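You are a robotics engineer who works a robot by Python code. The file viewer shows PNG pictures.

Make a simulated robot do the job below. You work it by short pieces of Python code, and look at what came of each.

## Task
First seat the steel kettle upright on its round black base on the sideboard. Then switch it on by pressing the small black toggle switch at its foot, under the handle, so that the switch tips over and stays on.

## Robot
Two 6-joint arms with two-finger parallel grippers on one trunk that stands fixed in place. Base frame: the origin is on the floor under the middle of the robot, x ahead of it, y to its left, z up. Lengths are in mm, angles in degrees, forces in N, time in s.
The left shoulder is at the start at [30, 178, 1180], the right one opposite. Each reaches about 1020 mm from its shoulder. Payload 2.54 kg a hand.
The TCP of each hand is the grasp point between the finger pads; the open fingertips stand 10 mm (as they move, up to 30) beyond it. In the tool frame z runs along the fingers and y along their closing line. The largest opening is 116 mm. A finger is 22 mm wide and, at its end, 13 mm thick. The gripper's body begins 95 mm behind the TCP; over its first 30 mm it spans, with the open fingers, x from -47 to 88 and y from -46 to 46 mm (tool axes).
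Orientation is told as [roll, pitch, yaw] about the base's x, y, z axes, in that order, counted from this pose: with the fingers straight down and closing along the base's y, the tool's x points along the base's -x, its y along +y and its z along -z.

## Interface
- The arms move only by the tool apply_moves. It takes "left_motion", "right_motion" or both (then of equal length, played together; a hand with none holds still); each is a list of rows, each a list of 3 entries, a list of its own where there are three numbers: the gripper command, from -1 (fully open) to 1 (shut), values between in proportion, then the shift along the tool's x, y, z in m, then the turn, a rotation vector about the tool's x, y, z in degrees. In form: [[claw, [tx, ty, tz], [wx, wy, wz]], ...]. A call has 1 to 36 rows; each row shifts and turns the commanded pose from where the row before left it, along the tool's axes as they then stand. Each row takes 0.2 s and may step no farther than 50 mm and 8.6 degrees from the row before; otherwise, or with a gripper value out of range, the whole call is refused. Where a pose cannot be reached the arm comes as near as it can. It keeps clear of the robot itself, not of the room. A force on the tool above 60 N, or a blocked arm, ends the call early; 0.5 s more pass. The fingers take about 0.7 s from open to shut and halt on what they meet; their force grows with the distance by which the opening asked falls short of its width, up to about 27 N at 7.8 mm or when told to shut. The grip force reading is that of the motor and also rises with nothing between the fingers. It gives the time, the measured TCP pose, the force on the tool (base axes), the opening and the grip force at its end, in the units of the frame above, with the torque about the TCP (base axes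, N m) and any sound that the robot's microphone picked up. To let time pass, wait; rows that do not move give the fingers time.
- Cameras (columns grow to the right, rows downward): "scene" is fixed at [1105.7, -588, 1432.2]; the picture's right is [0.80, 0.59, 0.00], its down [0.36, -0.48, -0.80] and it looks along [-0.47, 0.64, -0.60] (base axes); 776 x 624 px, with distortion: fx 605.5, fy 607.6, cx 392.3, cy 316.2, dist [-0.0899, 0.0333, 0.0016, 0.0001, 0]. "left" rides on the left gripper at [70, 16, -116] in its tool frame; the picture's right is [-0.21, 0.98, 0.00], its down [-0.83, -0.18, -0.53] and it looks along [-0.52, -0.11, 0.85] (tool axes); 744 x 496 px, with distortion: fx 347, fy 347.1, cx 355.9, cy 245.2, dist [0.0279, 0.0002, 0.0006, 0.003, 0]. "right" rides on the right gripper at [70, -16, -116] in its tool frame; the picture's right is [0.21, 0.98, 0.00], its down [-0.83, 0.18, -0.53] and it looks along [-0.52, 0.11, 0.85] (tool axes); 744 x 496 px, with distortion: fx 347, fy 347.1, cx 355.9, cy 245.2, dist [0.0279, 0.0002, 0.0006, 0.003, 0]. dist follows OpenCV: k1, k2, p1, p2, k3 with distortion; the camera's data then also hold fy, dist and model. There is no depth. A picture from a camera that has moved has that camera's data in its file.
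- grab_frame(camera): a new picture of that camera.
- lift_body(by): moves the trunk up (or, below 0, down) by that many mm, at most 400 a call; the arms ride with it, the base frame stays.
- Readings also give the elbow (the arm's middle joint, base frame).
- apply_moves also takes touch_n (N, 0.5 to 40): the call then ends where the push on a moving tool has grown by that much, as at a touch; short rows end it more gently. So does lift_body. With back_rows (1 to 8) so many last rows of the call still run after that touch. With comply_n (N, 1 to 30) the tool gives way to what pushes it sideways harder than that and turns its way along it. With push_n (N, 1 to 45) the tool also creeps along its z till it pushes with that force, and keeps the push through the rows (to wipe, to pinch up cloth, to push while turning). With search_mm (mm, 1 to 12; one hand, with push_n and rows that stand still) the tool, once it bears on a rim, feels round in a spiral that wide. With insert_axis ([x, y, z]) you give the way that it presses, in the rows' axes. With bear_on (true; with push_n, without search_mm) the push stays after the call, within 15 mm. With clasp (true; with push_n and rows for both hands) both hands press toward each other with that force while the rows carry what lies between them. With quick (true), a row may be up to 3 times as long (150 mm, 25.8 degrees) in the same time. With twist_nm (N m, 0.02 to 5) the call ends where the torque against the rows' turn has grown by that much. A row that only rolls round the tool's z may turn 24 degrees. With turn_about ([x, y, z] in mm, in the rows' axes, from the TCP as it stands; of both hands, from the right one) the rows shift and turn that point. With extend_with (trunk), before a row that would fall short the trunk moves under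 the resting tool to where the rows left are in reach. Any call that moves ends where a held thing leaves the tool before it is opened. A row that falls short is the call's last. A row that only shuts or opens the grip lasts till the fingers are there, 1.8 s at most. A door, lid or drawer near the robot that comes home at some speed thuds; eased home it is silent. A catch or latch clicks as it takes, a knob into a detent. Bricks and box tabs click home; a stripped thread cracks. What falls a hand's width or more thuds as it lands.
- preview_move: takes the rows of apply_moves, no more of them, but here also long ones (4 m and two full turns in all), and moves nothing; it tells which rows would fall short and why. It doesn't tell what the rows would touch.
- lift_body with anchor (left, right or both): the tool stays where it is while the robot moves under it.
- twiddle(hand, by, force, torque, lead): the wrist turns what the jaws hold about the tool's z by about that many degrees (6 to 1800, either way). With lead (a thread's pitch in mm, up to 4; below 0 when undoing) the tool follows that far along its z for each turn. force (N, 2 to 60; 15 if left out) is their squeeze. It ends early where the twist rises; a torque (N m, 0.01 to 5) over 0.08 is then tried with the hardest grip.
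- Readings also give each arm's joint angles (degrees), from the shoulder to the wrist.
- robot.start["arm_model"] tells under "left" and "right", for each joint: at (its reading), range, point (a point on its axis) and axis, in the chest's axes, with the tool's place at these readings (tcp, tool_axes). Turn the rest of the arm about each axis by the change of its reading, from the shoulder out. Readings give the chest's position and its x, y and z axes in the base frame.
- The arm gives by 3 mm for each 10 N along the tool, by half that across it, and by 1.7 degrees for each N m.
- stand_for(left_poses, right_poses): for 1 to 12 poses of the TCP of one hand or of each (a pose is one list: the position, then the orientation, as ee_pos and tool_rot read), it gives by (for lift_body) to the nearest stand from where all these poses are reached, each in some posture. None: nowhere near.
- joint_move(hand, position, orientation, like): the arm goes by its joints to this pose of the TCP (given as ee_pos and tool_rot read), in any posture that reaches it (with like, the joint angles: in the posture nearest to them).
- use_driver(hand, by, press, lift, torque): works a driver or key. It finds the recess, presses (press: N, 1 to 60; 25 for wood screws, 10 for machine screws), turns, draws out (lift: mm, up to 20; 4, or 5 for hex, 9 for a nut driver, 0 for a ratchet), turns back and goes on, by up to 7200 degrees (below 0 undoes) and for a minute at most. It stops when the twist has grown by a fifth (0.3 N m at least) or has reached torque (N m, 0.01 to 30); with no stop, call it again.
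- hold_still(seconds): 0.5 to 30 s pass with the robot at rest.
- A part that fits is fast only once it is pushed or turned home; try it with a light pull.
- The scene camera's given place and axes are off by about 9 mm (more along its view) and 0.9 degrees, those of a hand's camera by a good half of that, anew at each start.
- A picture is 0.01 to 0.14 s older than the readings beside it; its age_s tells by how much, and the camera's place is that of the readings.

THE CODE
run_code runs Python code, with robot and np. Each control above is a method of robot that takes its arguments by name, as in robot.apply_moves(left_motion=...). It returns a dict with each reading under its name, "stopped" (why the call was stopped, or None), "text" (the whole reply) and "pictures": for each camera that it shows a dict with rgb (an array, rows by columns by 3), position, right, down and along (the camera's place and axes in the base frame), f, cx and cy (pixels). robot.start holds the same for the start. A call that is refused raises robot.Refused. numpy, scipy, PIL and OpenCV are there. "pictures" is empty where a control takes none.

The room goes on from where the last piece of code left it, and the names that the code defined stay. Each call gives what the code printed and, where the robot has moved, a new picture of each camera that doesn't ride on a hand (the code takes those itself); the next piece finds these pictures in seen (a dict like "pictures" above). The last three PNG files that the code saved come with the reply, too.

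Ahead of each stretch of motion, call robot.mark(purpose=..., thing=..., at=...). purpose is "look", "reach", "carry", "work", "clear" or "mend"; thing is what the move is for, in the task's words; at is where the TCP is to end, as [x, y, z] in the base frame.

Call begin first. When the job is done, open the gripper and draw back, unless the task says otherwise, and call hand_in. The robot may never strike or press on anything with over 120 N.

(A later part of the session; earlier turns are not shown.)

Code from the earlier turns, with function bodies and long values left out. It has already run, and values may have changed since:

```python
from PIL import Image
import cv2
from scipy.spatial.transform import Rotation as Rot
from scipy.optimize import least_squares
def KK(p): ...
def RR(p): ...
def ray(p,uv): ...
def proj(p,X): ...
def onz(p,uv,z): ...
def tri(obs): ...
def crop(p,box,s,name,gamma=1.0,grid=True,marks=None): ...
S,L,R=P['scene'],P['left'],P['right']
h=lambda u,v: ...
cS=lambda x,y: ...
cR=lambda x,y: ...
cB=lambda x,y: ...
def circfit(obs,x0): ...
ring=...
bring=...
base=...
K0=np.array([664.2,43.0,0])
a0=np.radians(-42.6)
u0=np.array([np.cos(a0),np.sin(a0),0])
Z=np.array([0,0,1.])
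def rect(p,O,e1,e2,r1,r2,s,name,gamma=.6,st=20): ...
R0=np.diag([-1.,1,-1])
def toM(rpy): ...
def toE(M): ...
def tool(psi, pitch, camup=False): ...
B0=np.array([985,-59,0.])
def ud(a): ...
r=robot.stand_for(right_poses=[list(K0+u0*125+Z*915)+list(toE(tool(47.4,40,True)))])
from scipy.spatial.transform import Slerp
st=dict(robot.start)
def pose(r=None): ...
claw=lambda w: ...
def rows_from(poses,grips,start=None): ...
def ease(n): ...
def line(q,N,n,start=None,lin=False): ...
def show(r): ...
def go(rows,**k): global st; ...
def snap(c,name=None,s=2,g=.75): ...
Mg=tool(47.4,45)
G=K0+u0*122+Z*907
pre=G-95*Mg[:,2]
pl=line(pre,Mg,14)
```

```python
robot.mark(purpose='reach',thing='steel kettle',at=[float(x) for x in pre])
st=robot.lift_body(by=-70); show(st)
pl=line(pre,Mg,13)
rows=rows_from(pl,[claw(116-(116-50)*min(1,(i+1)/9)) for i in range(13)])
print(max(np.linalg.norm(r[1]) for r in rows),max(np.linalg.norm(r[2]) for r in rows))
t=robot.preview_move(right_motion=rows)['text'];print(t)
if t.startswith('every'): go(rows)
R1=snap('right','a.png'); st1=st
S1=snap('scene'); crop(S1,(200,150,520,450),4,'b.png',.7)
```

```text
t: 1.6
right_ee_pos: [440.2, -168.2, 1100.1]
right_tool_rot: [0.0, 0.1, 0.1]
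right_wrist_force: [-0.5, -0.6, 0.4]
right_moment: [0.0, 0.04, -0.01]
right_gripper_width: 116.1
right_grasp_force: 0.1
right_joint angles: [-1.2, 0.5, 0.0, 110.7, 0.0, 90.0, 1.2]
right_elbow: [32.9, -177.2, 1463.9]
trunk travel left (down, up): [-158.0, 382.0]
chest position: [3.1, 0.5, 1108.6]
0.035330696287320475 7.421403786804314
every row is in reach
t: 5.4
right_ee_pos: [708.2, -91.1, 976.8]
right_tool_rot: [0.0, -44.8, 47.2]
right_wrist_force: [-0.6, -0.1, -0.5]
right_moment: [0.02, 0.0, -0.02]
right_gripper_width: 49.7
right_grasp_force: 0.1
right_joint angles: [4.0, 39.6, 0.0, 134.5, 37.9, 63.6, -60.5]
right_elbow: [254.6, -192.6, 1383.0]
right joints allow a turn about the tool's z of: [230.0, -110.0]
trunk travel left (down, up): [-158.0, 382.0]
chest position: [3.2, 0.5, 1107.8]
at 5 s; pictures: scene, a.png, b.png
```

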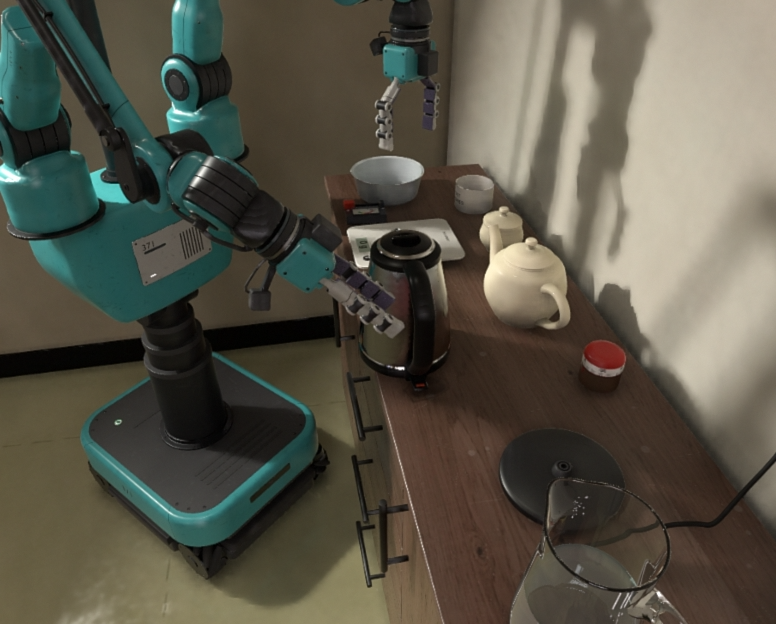

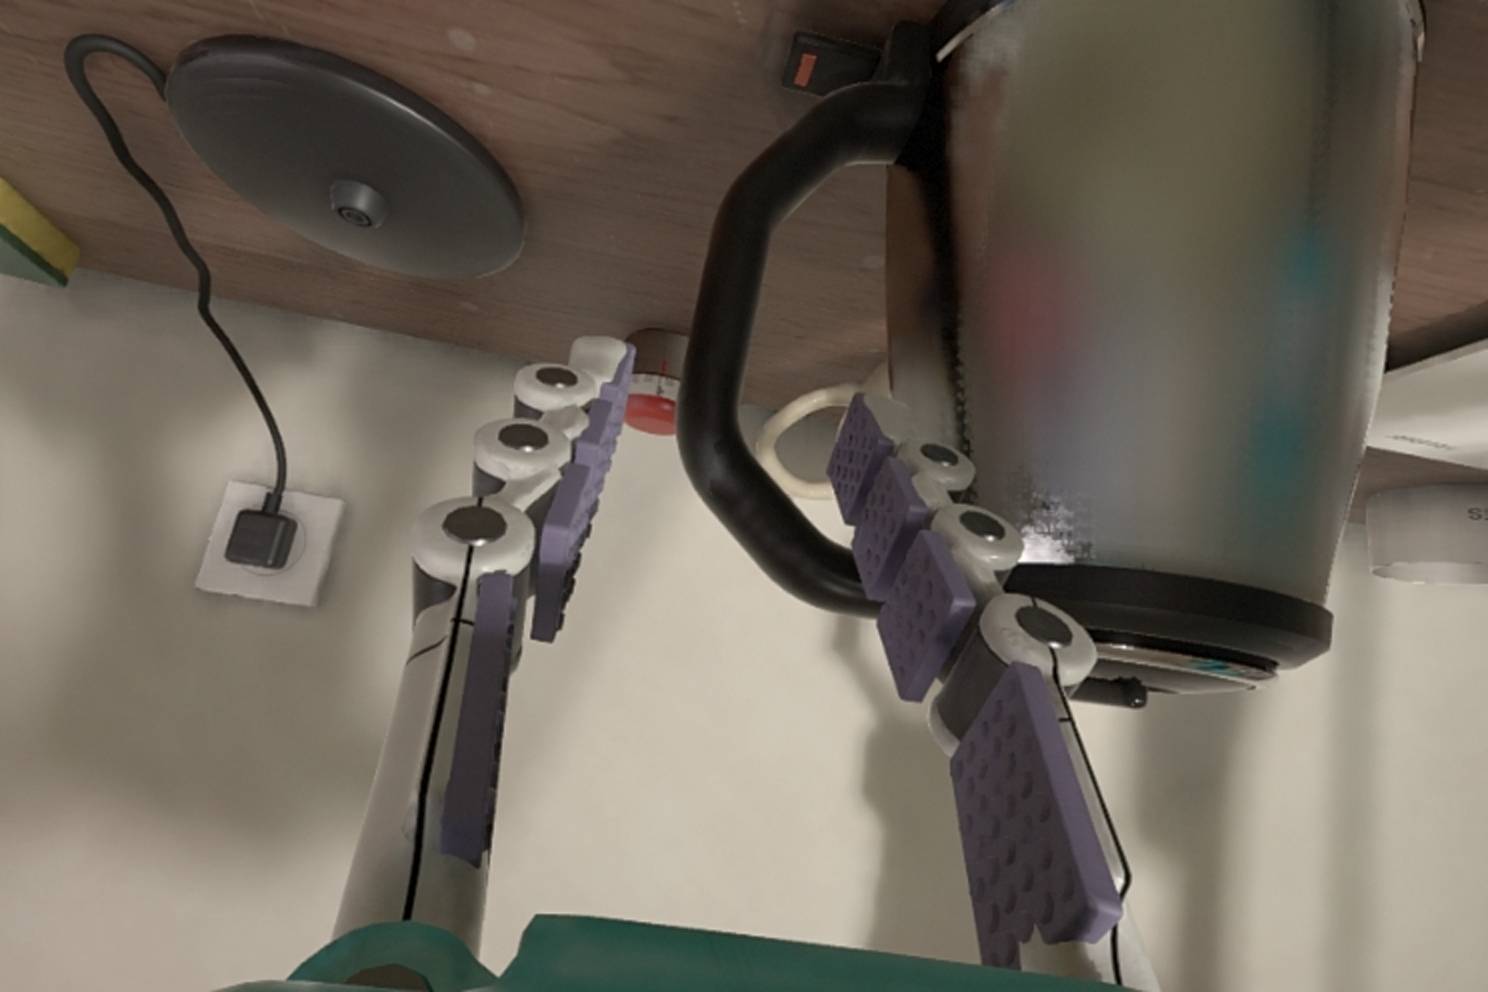

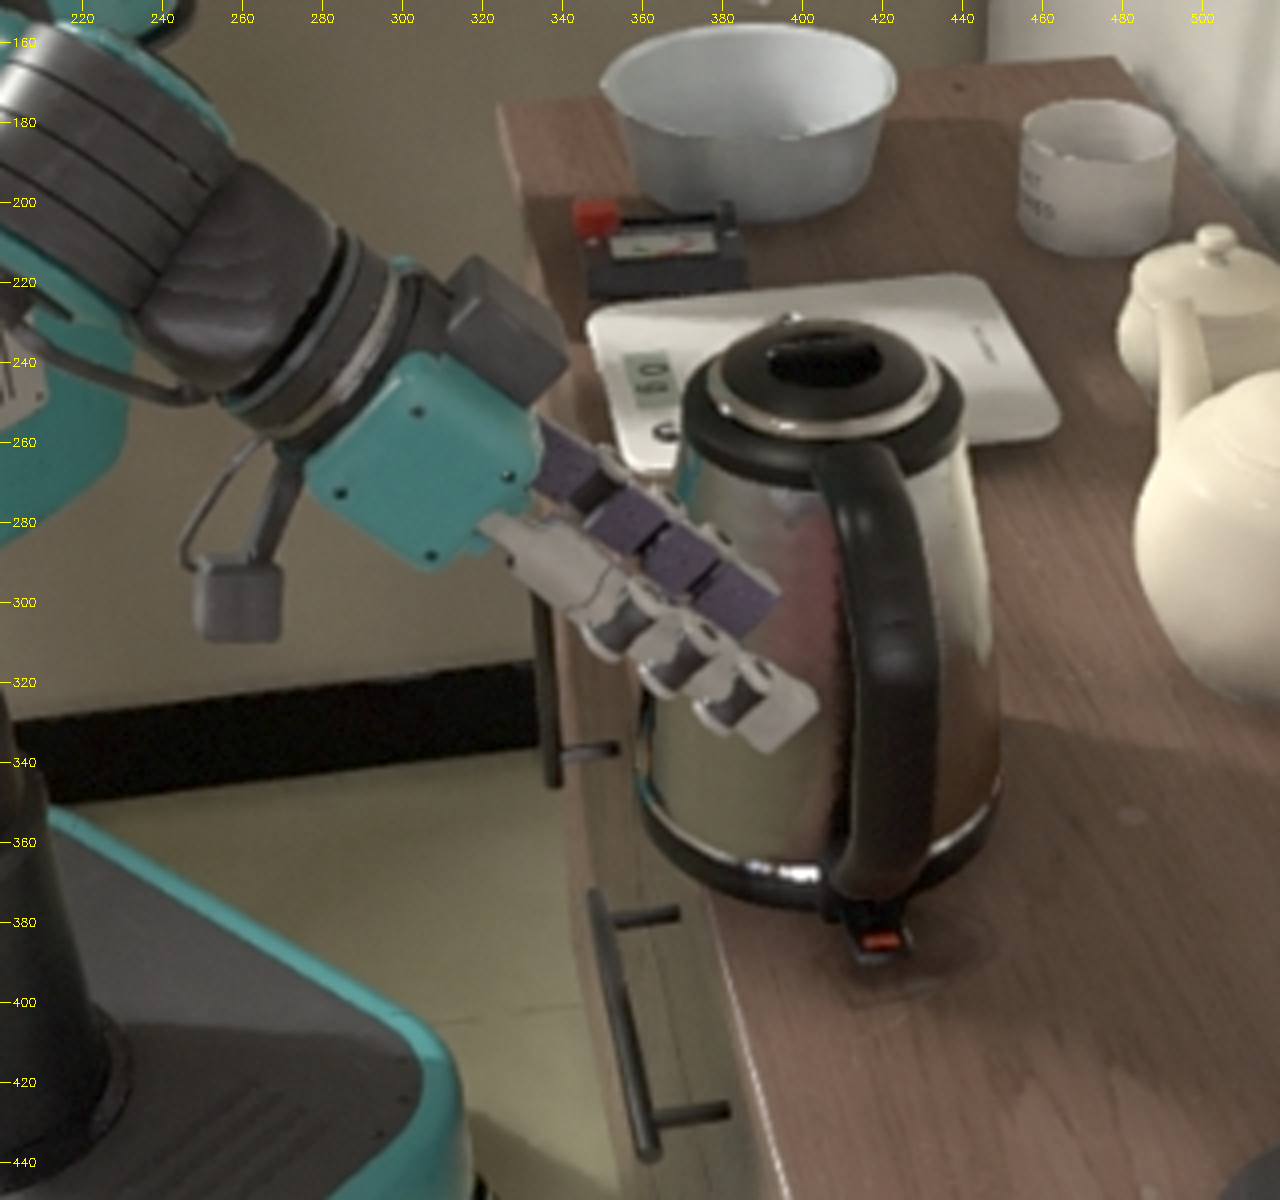

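```python
crop(R1,(70,0,280,150),6,'a.png',.65)
crop(R1,(270,0,500,290),4,'b.png',.55)
rect(R1,K0,u0,Z,(-20,180),(780,1020),4,'c.png',.5)
print('nub',*tri([(S,cB(417,279)),(R1,h(355,214)),(R,(190+810/5-.5,330+246/5-.5))]))
print('lamp',*tri([(S,cS(543,1050)),(R,cR(150,517)),(R1,h(805,69))]))
print('s2',*tri([(S,h(943,905)),(R,h(703,657)),(R1,h(461,39))]))
```

```text
nub [984.61 -57.48 818.86] [array([-0.5,  0.4]), array([-1.9, -0.5]), array([1.1, 0.1])]
lamp [744.04 -30.33 807.23] [array([-0.6, -0.6]), array([ 1.3, -0.4]), array([-4.2, -1.4])]
s2 [868.03 -84.69 790.94] [array([ 0.2, -0.2]), array([ 0.3, -0.5]), array([-1.3,  0.2])]
at 5 s; pictures: a.png, b.png, c.png
```

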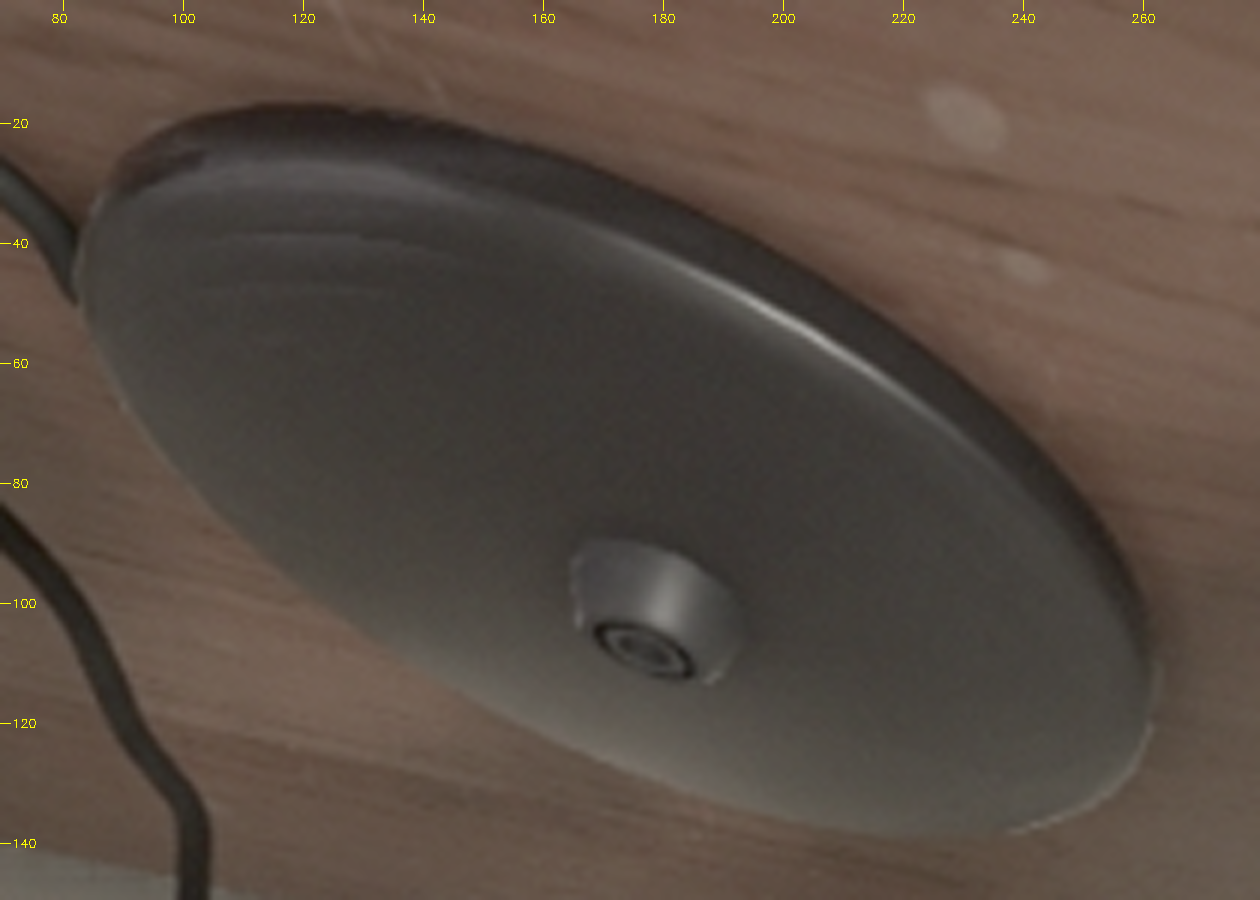

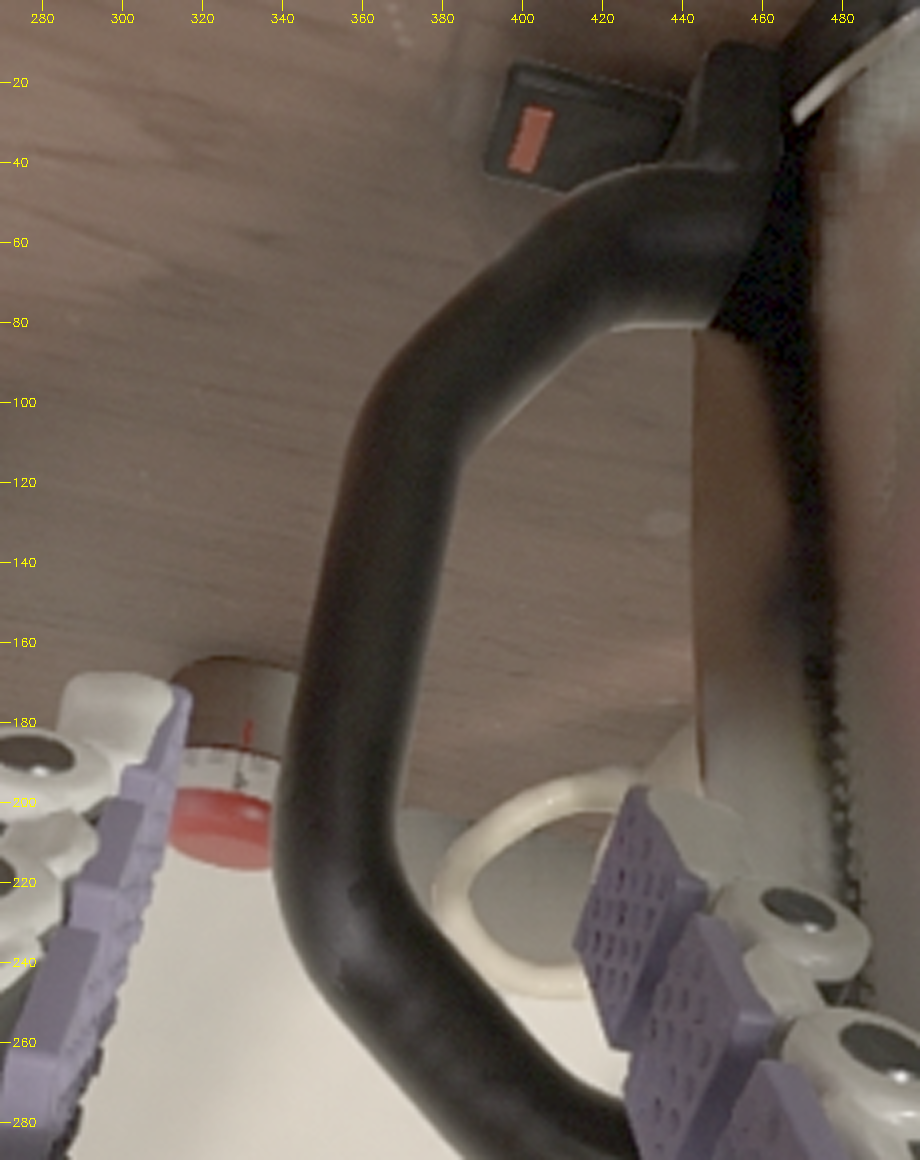

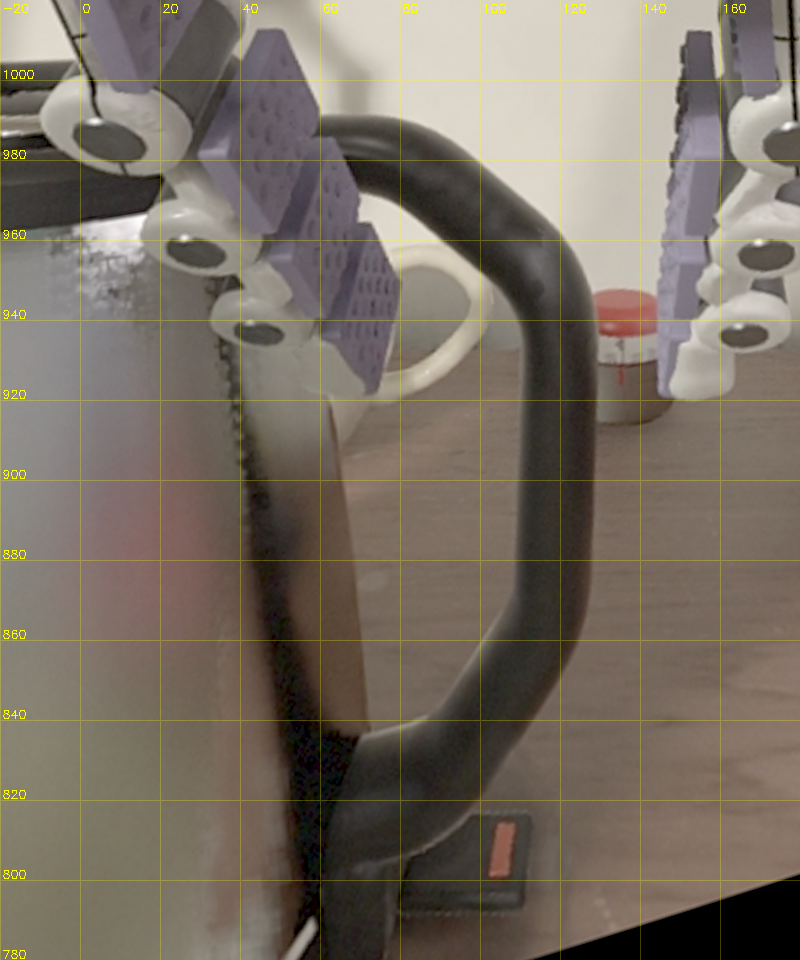

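```python
crop(R,(160,150,280,270),8,'a.png',.8)
crop(R,(470,215,590,335),8,'b.png',.8)
crop(S1,(340,260,440,350),10,'c.png',.8)
```

```text
at 5 s; pictures: a.png, b.png, c.png
```

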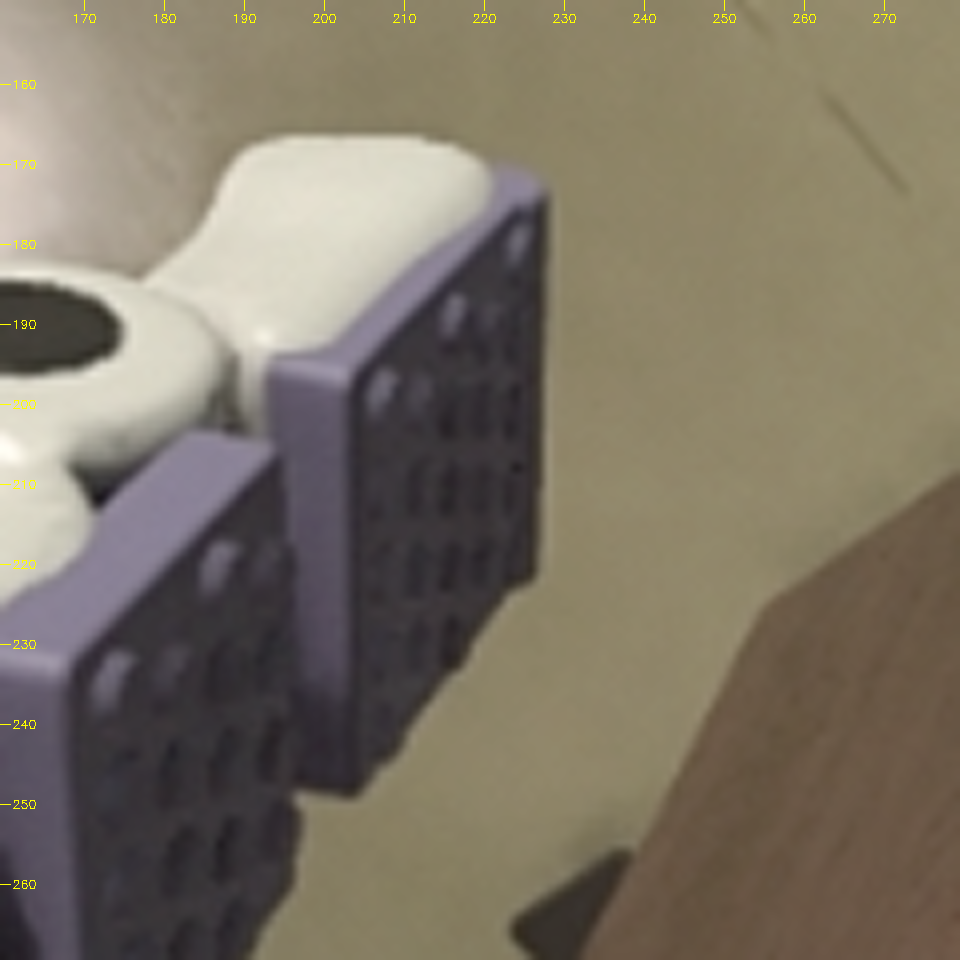

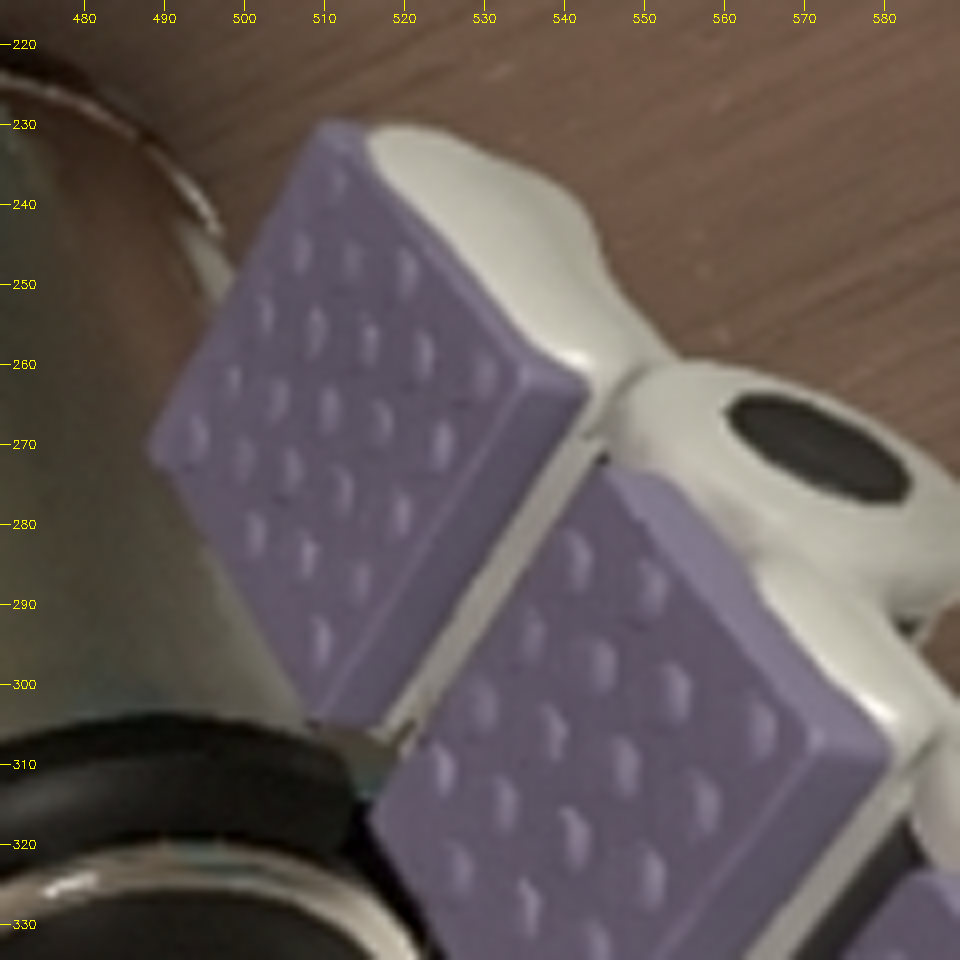

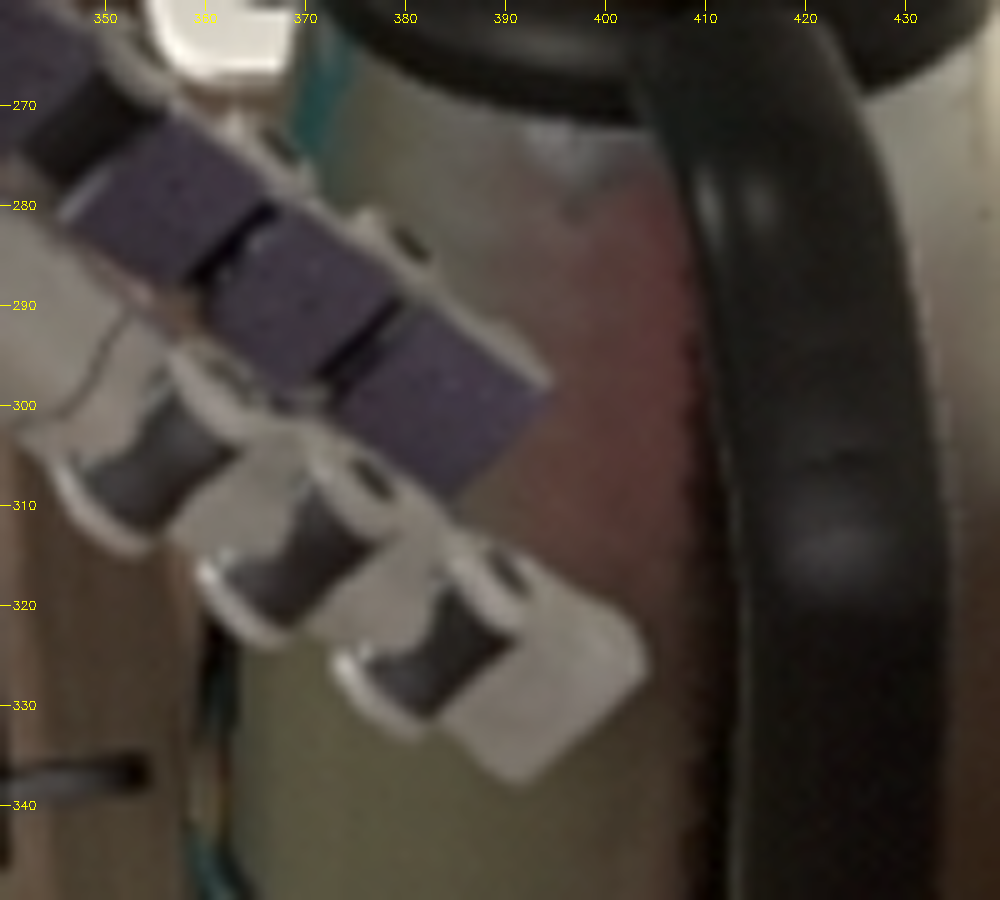

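```python
def cc(box0,s,x,y): return np.array([box0[0]+x/s-.5,box0[1]+y/s-.5])
def corr(p,e):
    q=dict(p); Rm=RR(p); q['position']=np.array(p['position'])+Rm.T@e[:3]
    U,_,Vt=np.linalg.svd(Rm);Rm=U@Vt
    N=Rot.from_rotvec(e[3:6],degrees=True).as_matrix()@Rm
    q['right'],q['down'],q['along']=N; return q
st0=robot.start
pts={
'nub':[('S',S,cB(417,279)),('R',R1,cc((70,0),6,644,651)),('R',R,cc((190,330),5,810,246))],
'lamp':[('S',S,cS(543,1050)),('R',R,cR(150,517)),('R',R1,cc((270,0),4,530,140))],
's2':[('S',S,h(943,905)),('R',R,h(703,657)),('R',R1,cc((70,0),6,965,118))],
's2b':[('S',S,cB(36,193)),('R',R1,cc((70,0),6,1025,266))],
's3':[('S',S,cB(826,195)),('R',R,cc((190,330),5,1031,340))],
's4':[('S',S,cS(918,861)),('R',R1,cc((270,0),4,667,523))],
'knot':[('S',S,h(961,1104)),('R',R,cc((190,330),5,468,92))],
'sg':[('S',S,h(1008,418)),('R',R,h(1428,639))],
}
flat=['s2','s2b','s3','s4','knot']
# finger points: cam, pic, state, sx, sy, zindex, uv
fing=[('R',R,st0,1,-1,0,cc((160,150),8,549,185)),('R',R,st0,-1,-1,0,cc((160,150),8,537,578)),
('R',R,st0,1,1,0,cc((470,215),8,322,120)),('R',R,st0,-1,1,0,cc((470,215),8,145,452)),
('R',R1,st1,1,1,1,cc((270,0),4,630,785)),('R',R1,st1,-1,1,1,cc((270,0),4,573,942)),('R',R1,st1,1,-1,1,cc((270,0),4,192,690)),
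('S',S1,st1,-1,1,1,cc((340,260),10,553,393)),('S',S1,st1,1,1,1,cc((340,260),10,447,500))]
names=list(pts)
def BA(extra=None,x_extra=[]):
    names=list(pts)
    x0=np.r_[np.zeros(12),10,10,28,np.concatenate([tri([(p,uv) for _,p,uv in pts[n]])[0] for n in names]),x_extra]
    def f(x):
        E={'S':x[:6],'R':x[6:12]}; res=list(x[:3]/6)+list(x[3:6]/.55)+list(x[6:9]/3)+list(x[9:12]/.3)+[(x[12]-10.5)/1,(x[13]-10)/1.5]
        X=x[15:15+3*len(names)].reshape(-1,3)
        for n,Xn in zip(names,X):
            for c,p,uv in pts[n]: res+=list((proj(corr(p,E[c]),Xn)[0]-uv)/.6)
        zs=np.array([X[names.index(n)][2] for n in flat]); res+=list((zs-zs.mean())/.4)
        for c,p,s,sx,sy,zi,uv in fing:
            t,M=pose(s); res+=list((proj(corr(p,E[c]),t+M@[sx*x[12],sy*s['right_gripper_width']/2,x[13+zi]])[0]-uv)/(2 if c=='R' else 1))
        if extra: res+=list(extra(E,x[15+3*len(names):],dict(zip(names,X))))
        return np.array(res)
    s=least_squares(f,x0,loss='soft_l1'); x=s.x
    print('cams',x[:15]); print({n:X.round(1).tolist() for n,X in zip(names,x[15:15+3*len(names)].reshape(-1,3))}); print('res',s.fun.round(1)); print('extra',x[15+3*len(names):])
    return x
def ex(E,y,X):
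    res=[]
    for obs,(z,r) in ((ring,y[2:4]),(bring,y[4:6])):
        for p,uv in obs: res.append((np.hypot(*(onz(corr(p,E['S' if p is S else 'R']),uv,z)[:2]-y[:2]))-r)/1.2)
    return res
x=BA(ex,[664,43,987,44,811,75]); ES,ER=x[:6],x[6:12]
```

```text
cams [-4.03  0.82  0.16 -0.4   0.16  0.04 -5.51  1.93 -0.81  0.05 -0.03  0.27 10.91  9.12 26.63]
{'nub': [978.8, -62.9, 828.9], 'lamp': [742.1, -38.3, 818.5], 's2': [863.5, -91.2, 801.7], 's2b': [876.5, -72.1, 801.7], 's3': [1053.5, 54.0, 801.8], 's4': [772.1, 97.6, 801.8], 'knot': [948.8, -214.2, 801.7], 'sg': [629.7, 417.9, 889.1]}
res [-0.7  0.1  0.  -0.7  0.3  0.1 -1.8  0.6 -0.3  0.2 -0.1  0.9  0.4 -0.6 -0.1 -0.1 -0.2 -0.5  1.4  1.2 -0.4  0.1  0.8  1.4 -0.  -0.2  0.2 -0.2 -0.6 -0.   0.1
 -0.   0.2 -0.6 -0.1 -0.2  0.1  0.1  0.1 -0.4 -0.1  0.5  0.1  0.2 -0.1  0.   0.1  0.2  0.1 -0.3 -0.1 -0.2 -0.  -0.1  0.1  0.  -0.   0.6  0.1  0.7 -0.1 -0.
  0.3  0.1 -0.1 -0.8 -0.1 -1.   0.6 -0.5  0.3 -0.1  1.1 -0.7  1.  -0.7  0.5  0.4 -0.1 -0.2 -0.2  0.  -0.8  0.1  1.   0.1 -0.8  0.2  0.2  0.7  0.3 -1.  -0.4
  0.8  0.5 -0.6 -0.3  0.1  1.  -0.6 -0.4  0.4 -0.  -0.1 -0.2]
extra [660.88  34.93 994.71  43.37 821.55  74.36]
at 5 s; pictures: none, as the robot has not moved
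```

```python
Sc,Rc,R1c=corr(S,ES),corr(R,ER),corr(R1,ER)
def vline(p,uv):
    o,d=ray(p,uv); n=np.array([-d[1],d[0]]);n/=np.linalg.norm(n); return n,n@o[:2]
mids=[(Sc,cS(565,700)),(Sc,cS(562,800)),(R1c,cc((270,0),4,375,600)),(R1c,cc((270,0),4,344,760)),(Rc,cR(145,760))]
A=np.array([vline(*m)[0] for m in mids]);b=np.array([vline(*m)[1] for m in mids])
H=np.linalg.lstsq(A,b,rcond=None)[0];print(H,A@H-b)
K0=np.array([660.9,34.9,0]); d=H-K0[:2]; print(np.linalg.norm(d),np.degrees(np.arctan2(d[1],d[0])), np.degrees(np.arctan2(-38.3-34.9,742.1-660.9)))
a0=np.degrees(np.arctan2(d[1],d[0])); u0=ud(a0); v0=np.cross(Z,u0)
for m in [(Sc,cS(502,700)),(Sc,cS(628,700))]:
    n,c=vline(*m);print('edge',n@H-c)
for q in [(512,78),(484,172),(680,112)]:
    X=onz(R1c,cc((270,0),4,*q),818)-K0; print('switch',X@u0,X@v0)
rect(R1c,K0,u0,Z,(-20,180),(780,1020),4,'c.png',.5)
p,M=pose();print((p-K0)@u0,(p-K0)@v0,p[2])
```

```text
[751.08 -47.11] [-0.31 -0.14  0.13  0.71 -0.81]
121.89541488833056 -42.285235069341155 -42.03395911001286
edge -14.414981879817674
edge 13.763656045173207
switch 115.20556093643211 -9.41889930577676
switch 114.99565817838273 9.697632054160673
switch 87.69315053261053 -11.023480972141087
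119.7683112442096 -61.3908920094027 976.8
at 5 s; pictures: c.png
```

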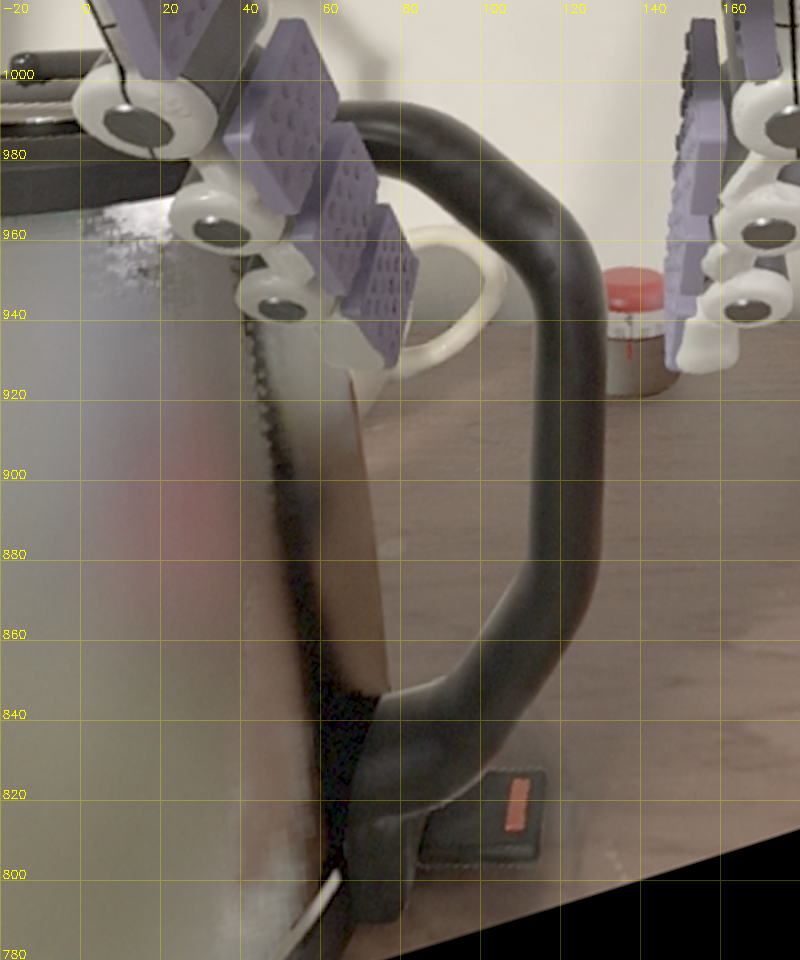

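```python
Mg=tool(a0+90,45); G=K0+u0*122+Z*918
robot.mark(purpose='reach',thing='steel kettle',at=[float(x) for x in G])
pl=line(G,Mg,6)
r=go(rows_from(pl,[claw(48)]*6))
R2=snap('right','a.png'); st2=st
if not r['stopped'] and np.linalg.norm(r['right_wrist_force'])<3:
    go([[1,[0,0,0],[0,0,0]]]*2)
R3=snap('right','b.png'); st3=st
S3=snap('scene'); crop(S3,(250,190,520,450),4,'c.png',.7)
```

```text
t: 7.0
right_ee_pos: [751.1, -45.2, 918.3]
right_tool_rot: [0.0, -45.3, 47.7]
right_wrist_force: [0.8, -0.1, -0.7]
right_moment: [-0.03, -0.02, 0.01]
right_gripper_width: 47.4
right_grasp_force: 0.0
right_joint angles: [-0.3, 51.2, 0.0, 136.6, 36.7, 61.1, -57.2]
right_elbow: [306.4, -180.4, 1332.8]
right joints allow a turn about the tool's z of: [230.0, -110.0]
trunk travel left (down, up): [-158.0, 382.0]
chest position: [3.5, 0.7, 1107.8]
t: 7.9
right_ee_pos: [751.2, -45.5, 918.3]
right_tool_rot: [0.6, -45.4, 47.4]
right_wrist_force: [-0.6, 0.7, 0.2]
right_mean force: [-0.35, 0.11, 0.15]
right_moment: [0.2, 0.11, -0.04]
right_gripper_width: 22.5
right_grasp_force: 27.2
right_joint angles: [-0.2, 51.4, 0.0, 136.4, 36.9, 61.4, -57.1]
right_elbow: [306.4, -180.4, 1332.8]
right joints allow a turn about the tool's z of: [230.0, -110.0]
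trunk travel left (down, up): [-158.0, 382.0]
chest position: [3.4, 0.6, 1107.8]
at 8 s; pictures: scene, a.png, b.png, c.png
```

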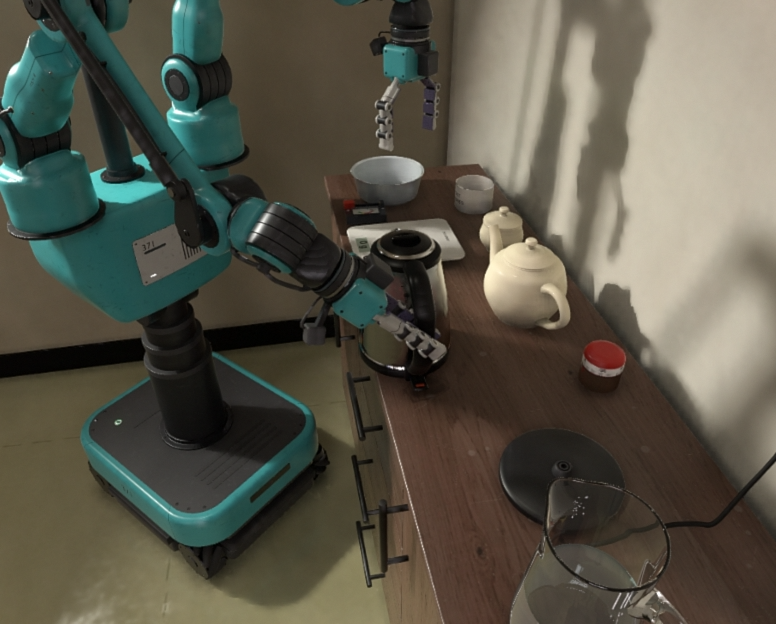

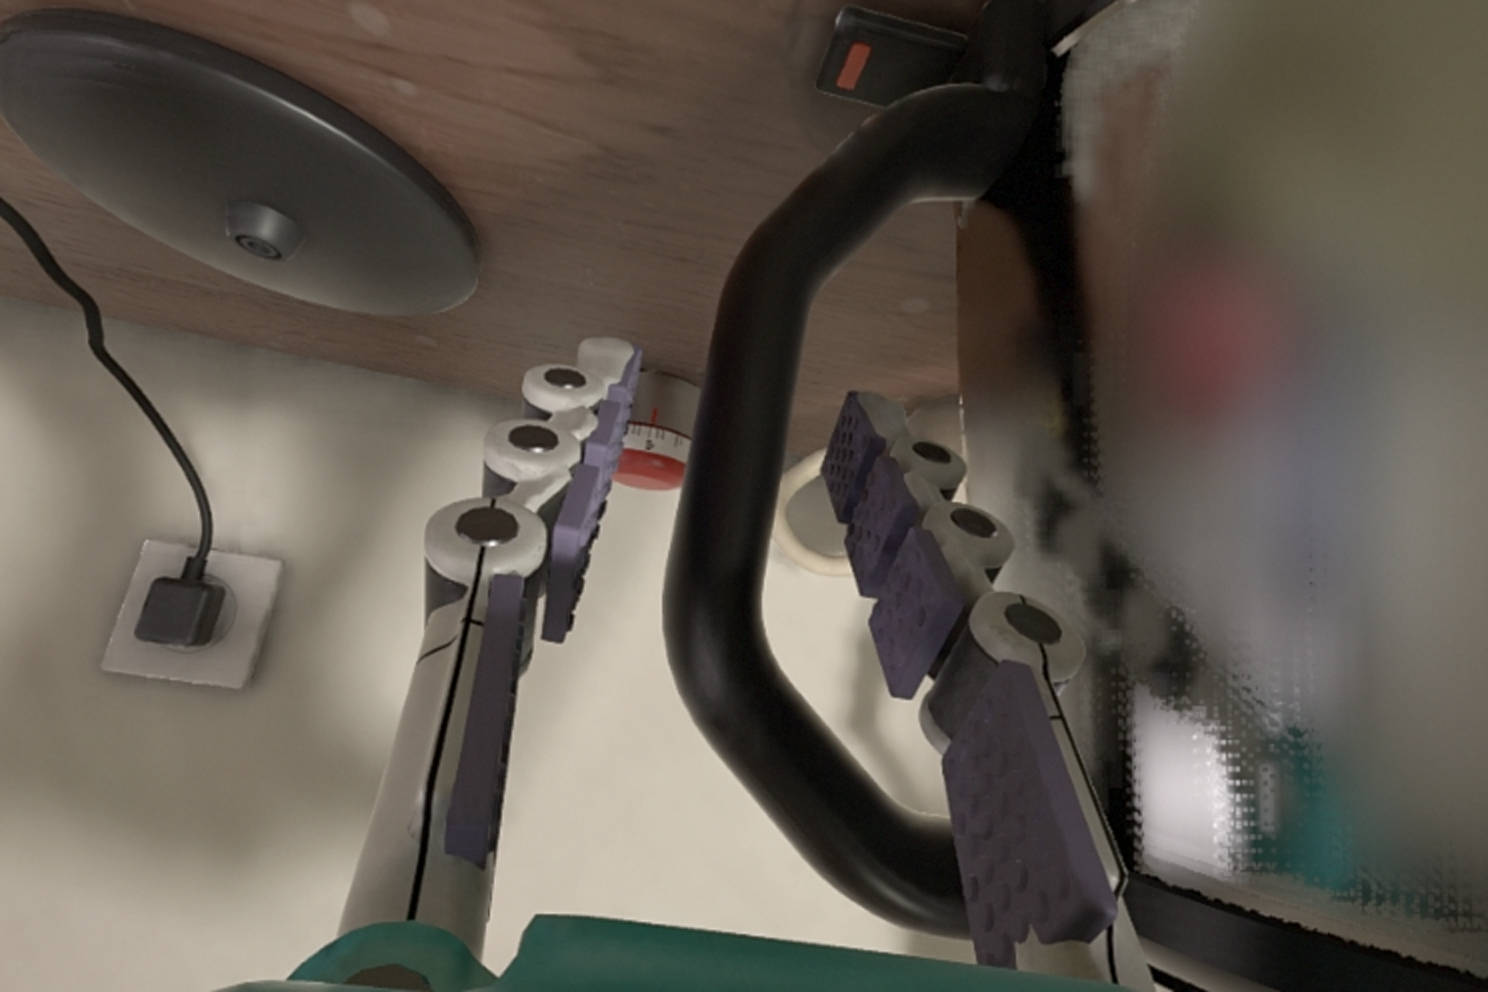

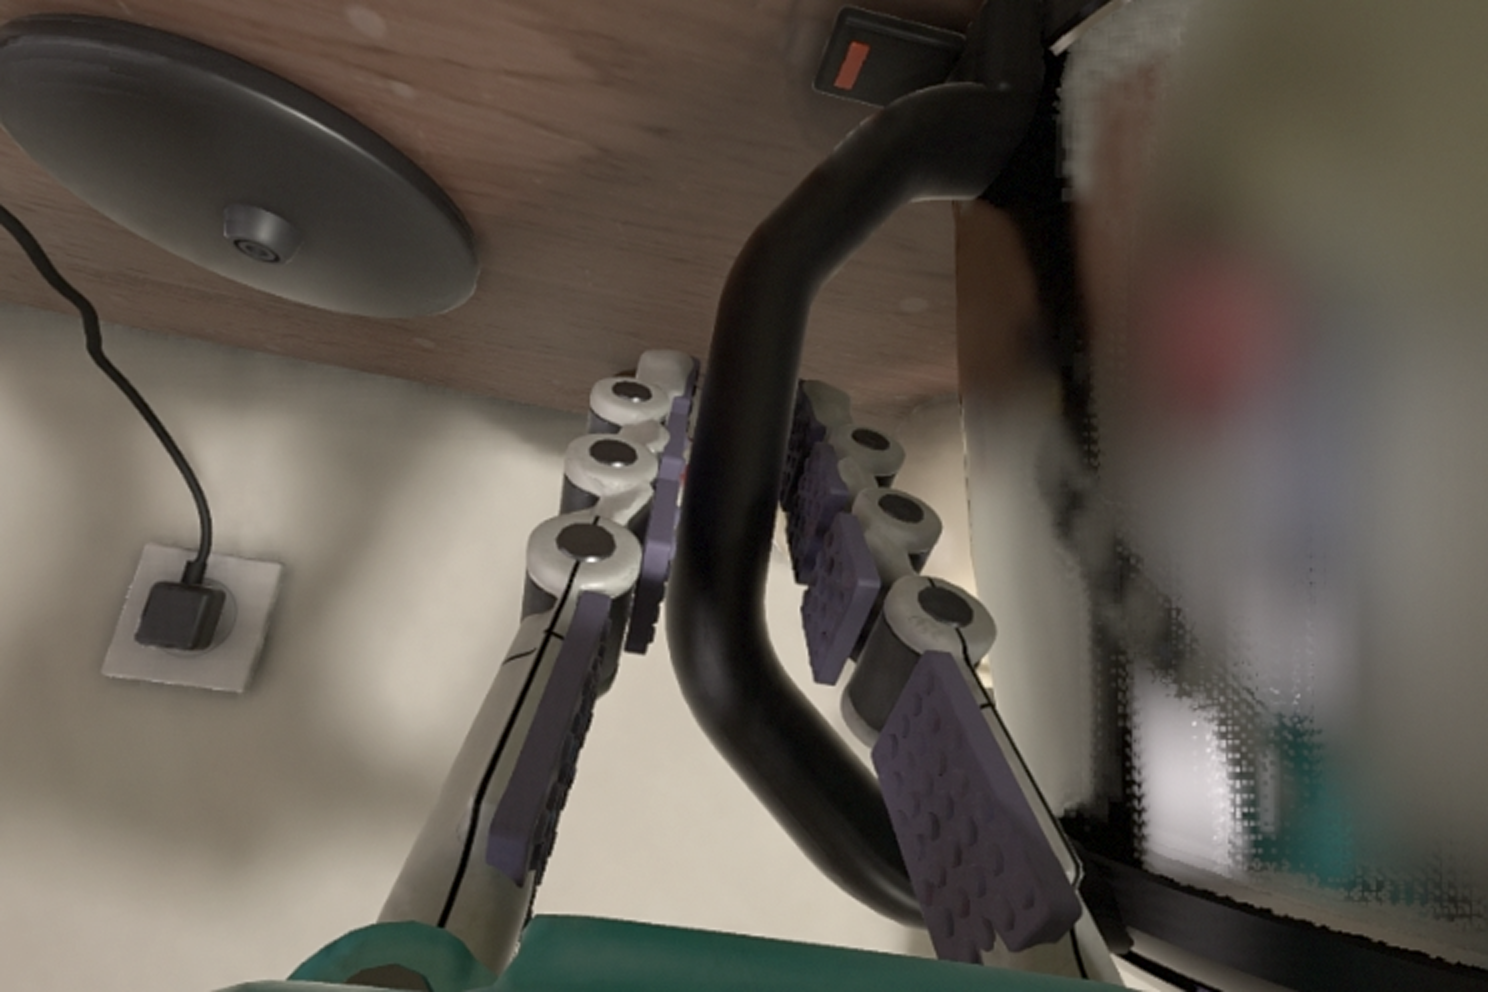

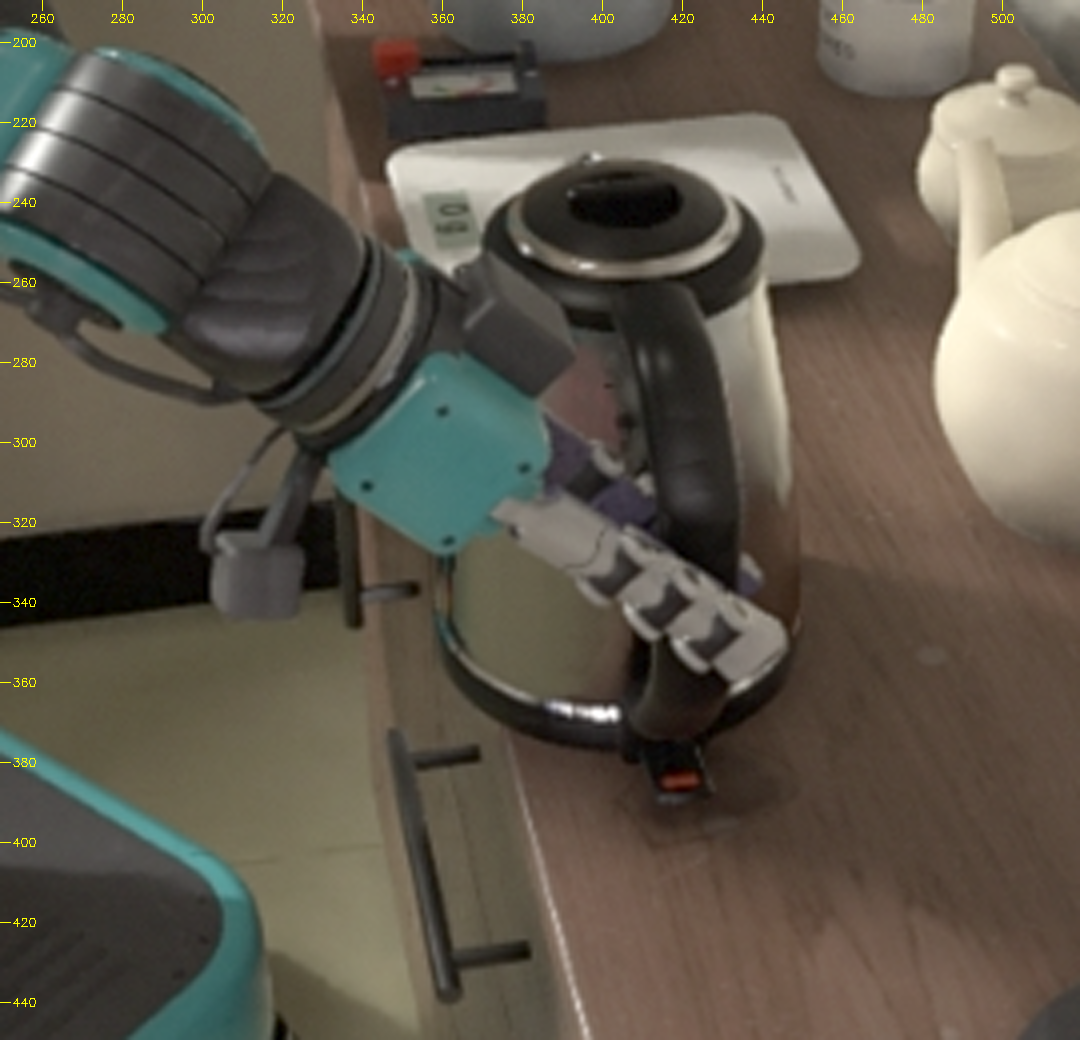

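```python
p,M=pose()
robot.mark(purpose='carry',thing='steel kettle',at=[float(x) for x in p+28*Z])
go(rows_from(line(p+28*Z,M,6),[1]*6))
R4=snap('right','b.png'); st4=st
S4=snap('scene'); crop(S4,(250,190,520,450),4,'c.png',.7)
```

```text
t: 10.1
right_ee_pos: [753.3, -48.4, 945.5]
right_tool_rot: [-0.7, -45.2, 48.2]
right_wrist_force: [0.4, 0.6, -10.3]
right_moment: [-0.72, -0.85, 0.01]
right_gripper_width: 24.7
right_grasp_force: 26.7
right_joint angles: [-0.3, 48.1, 0.0, 133.3, 36.4, 60.9, -57.4]
right_elbow: [292.0, -178.3, 1343.5]
right joints allow a turn about the tool's z of: [230.0, -110.0]
trunk travel left (down, up): [-158.0, 382.0]
chest position: [3.9, 0.1, 1108.5]
at 10 s; pictures: scene, b.png, c.png
```

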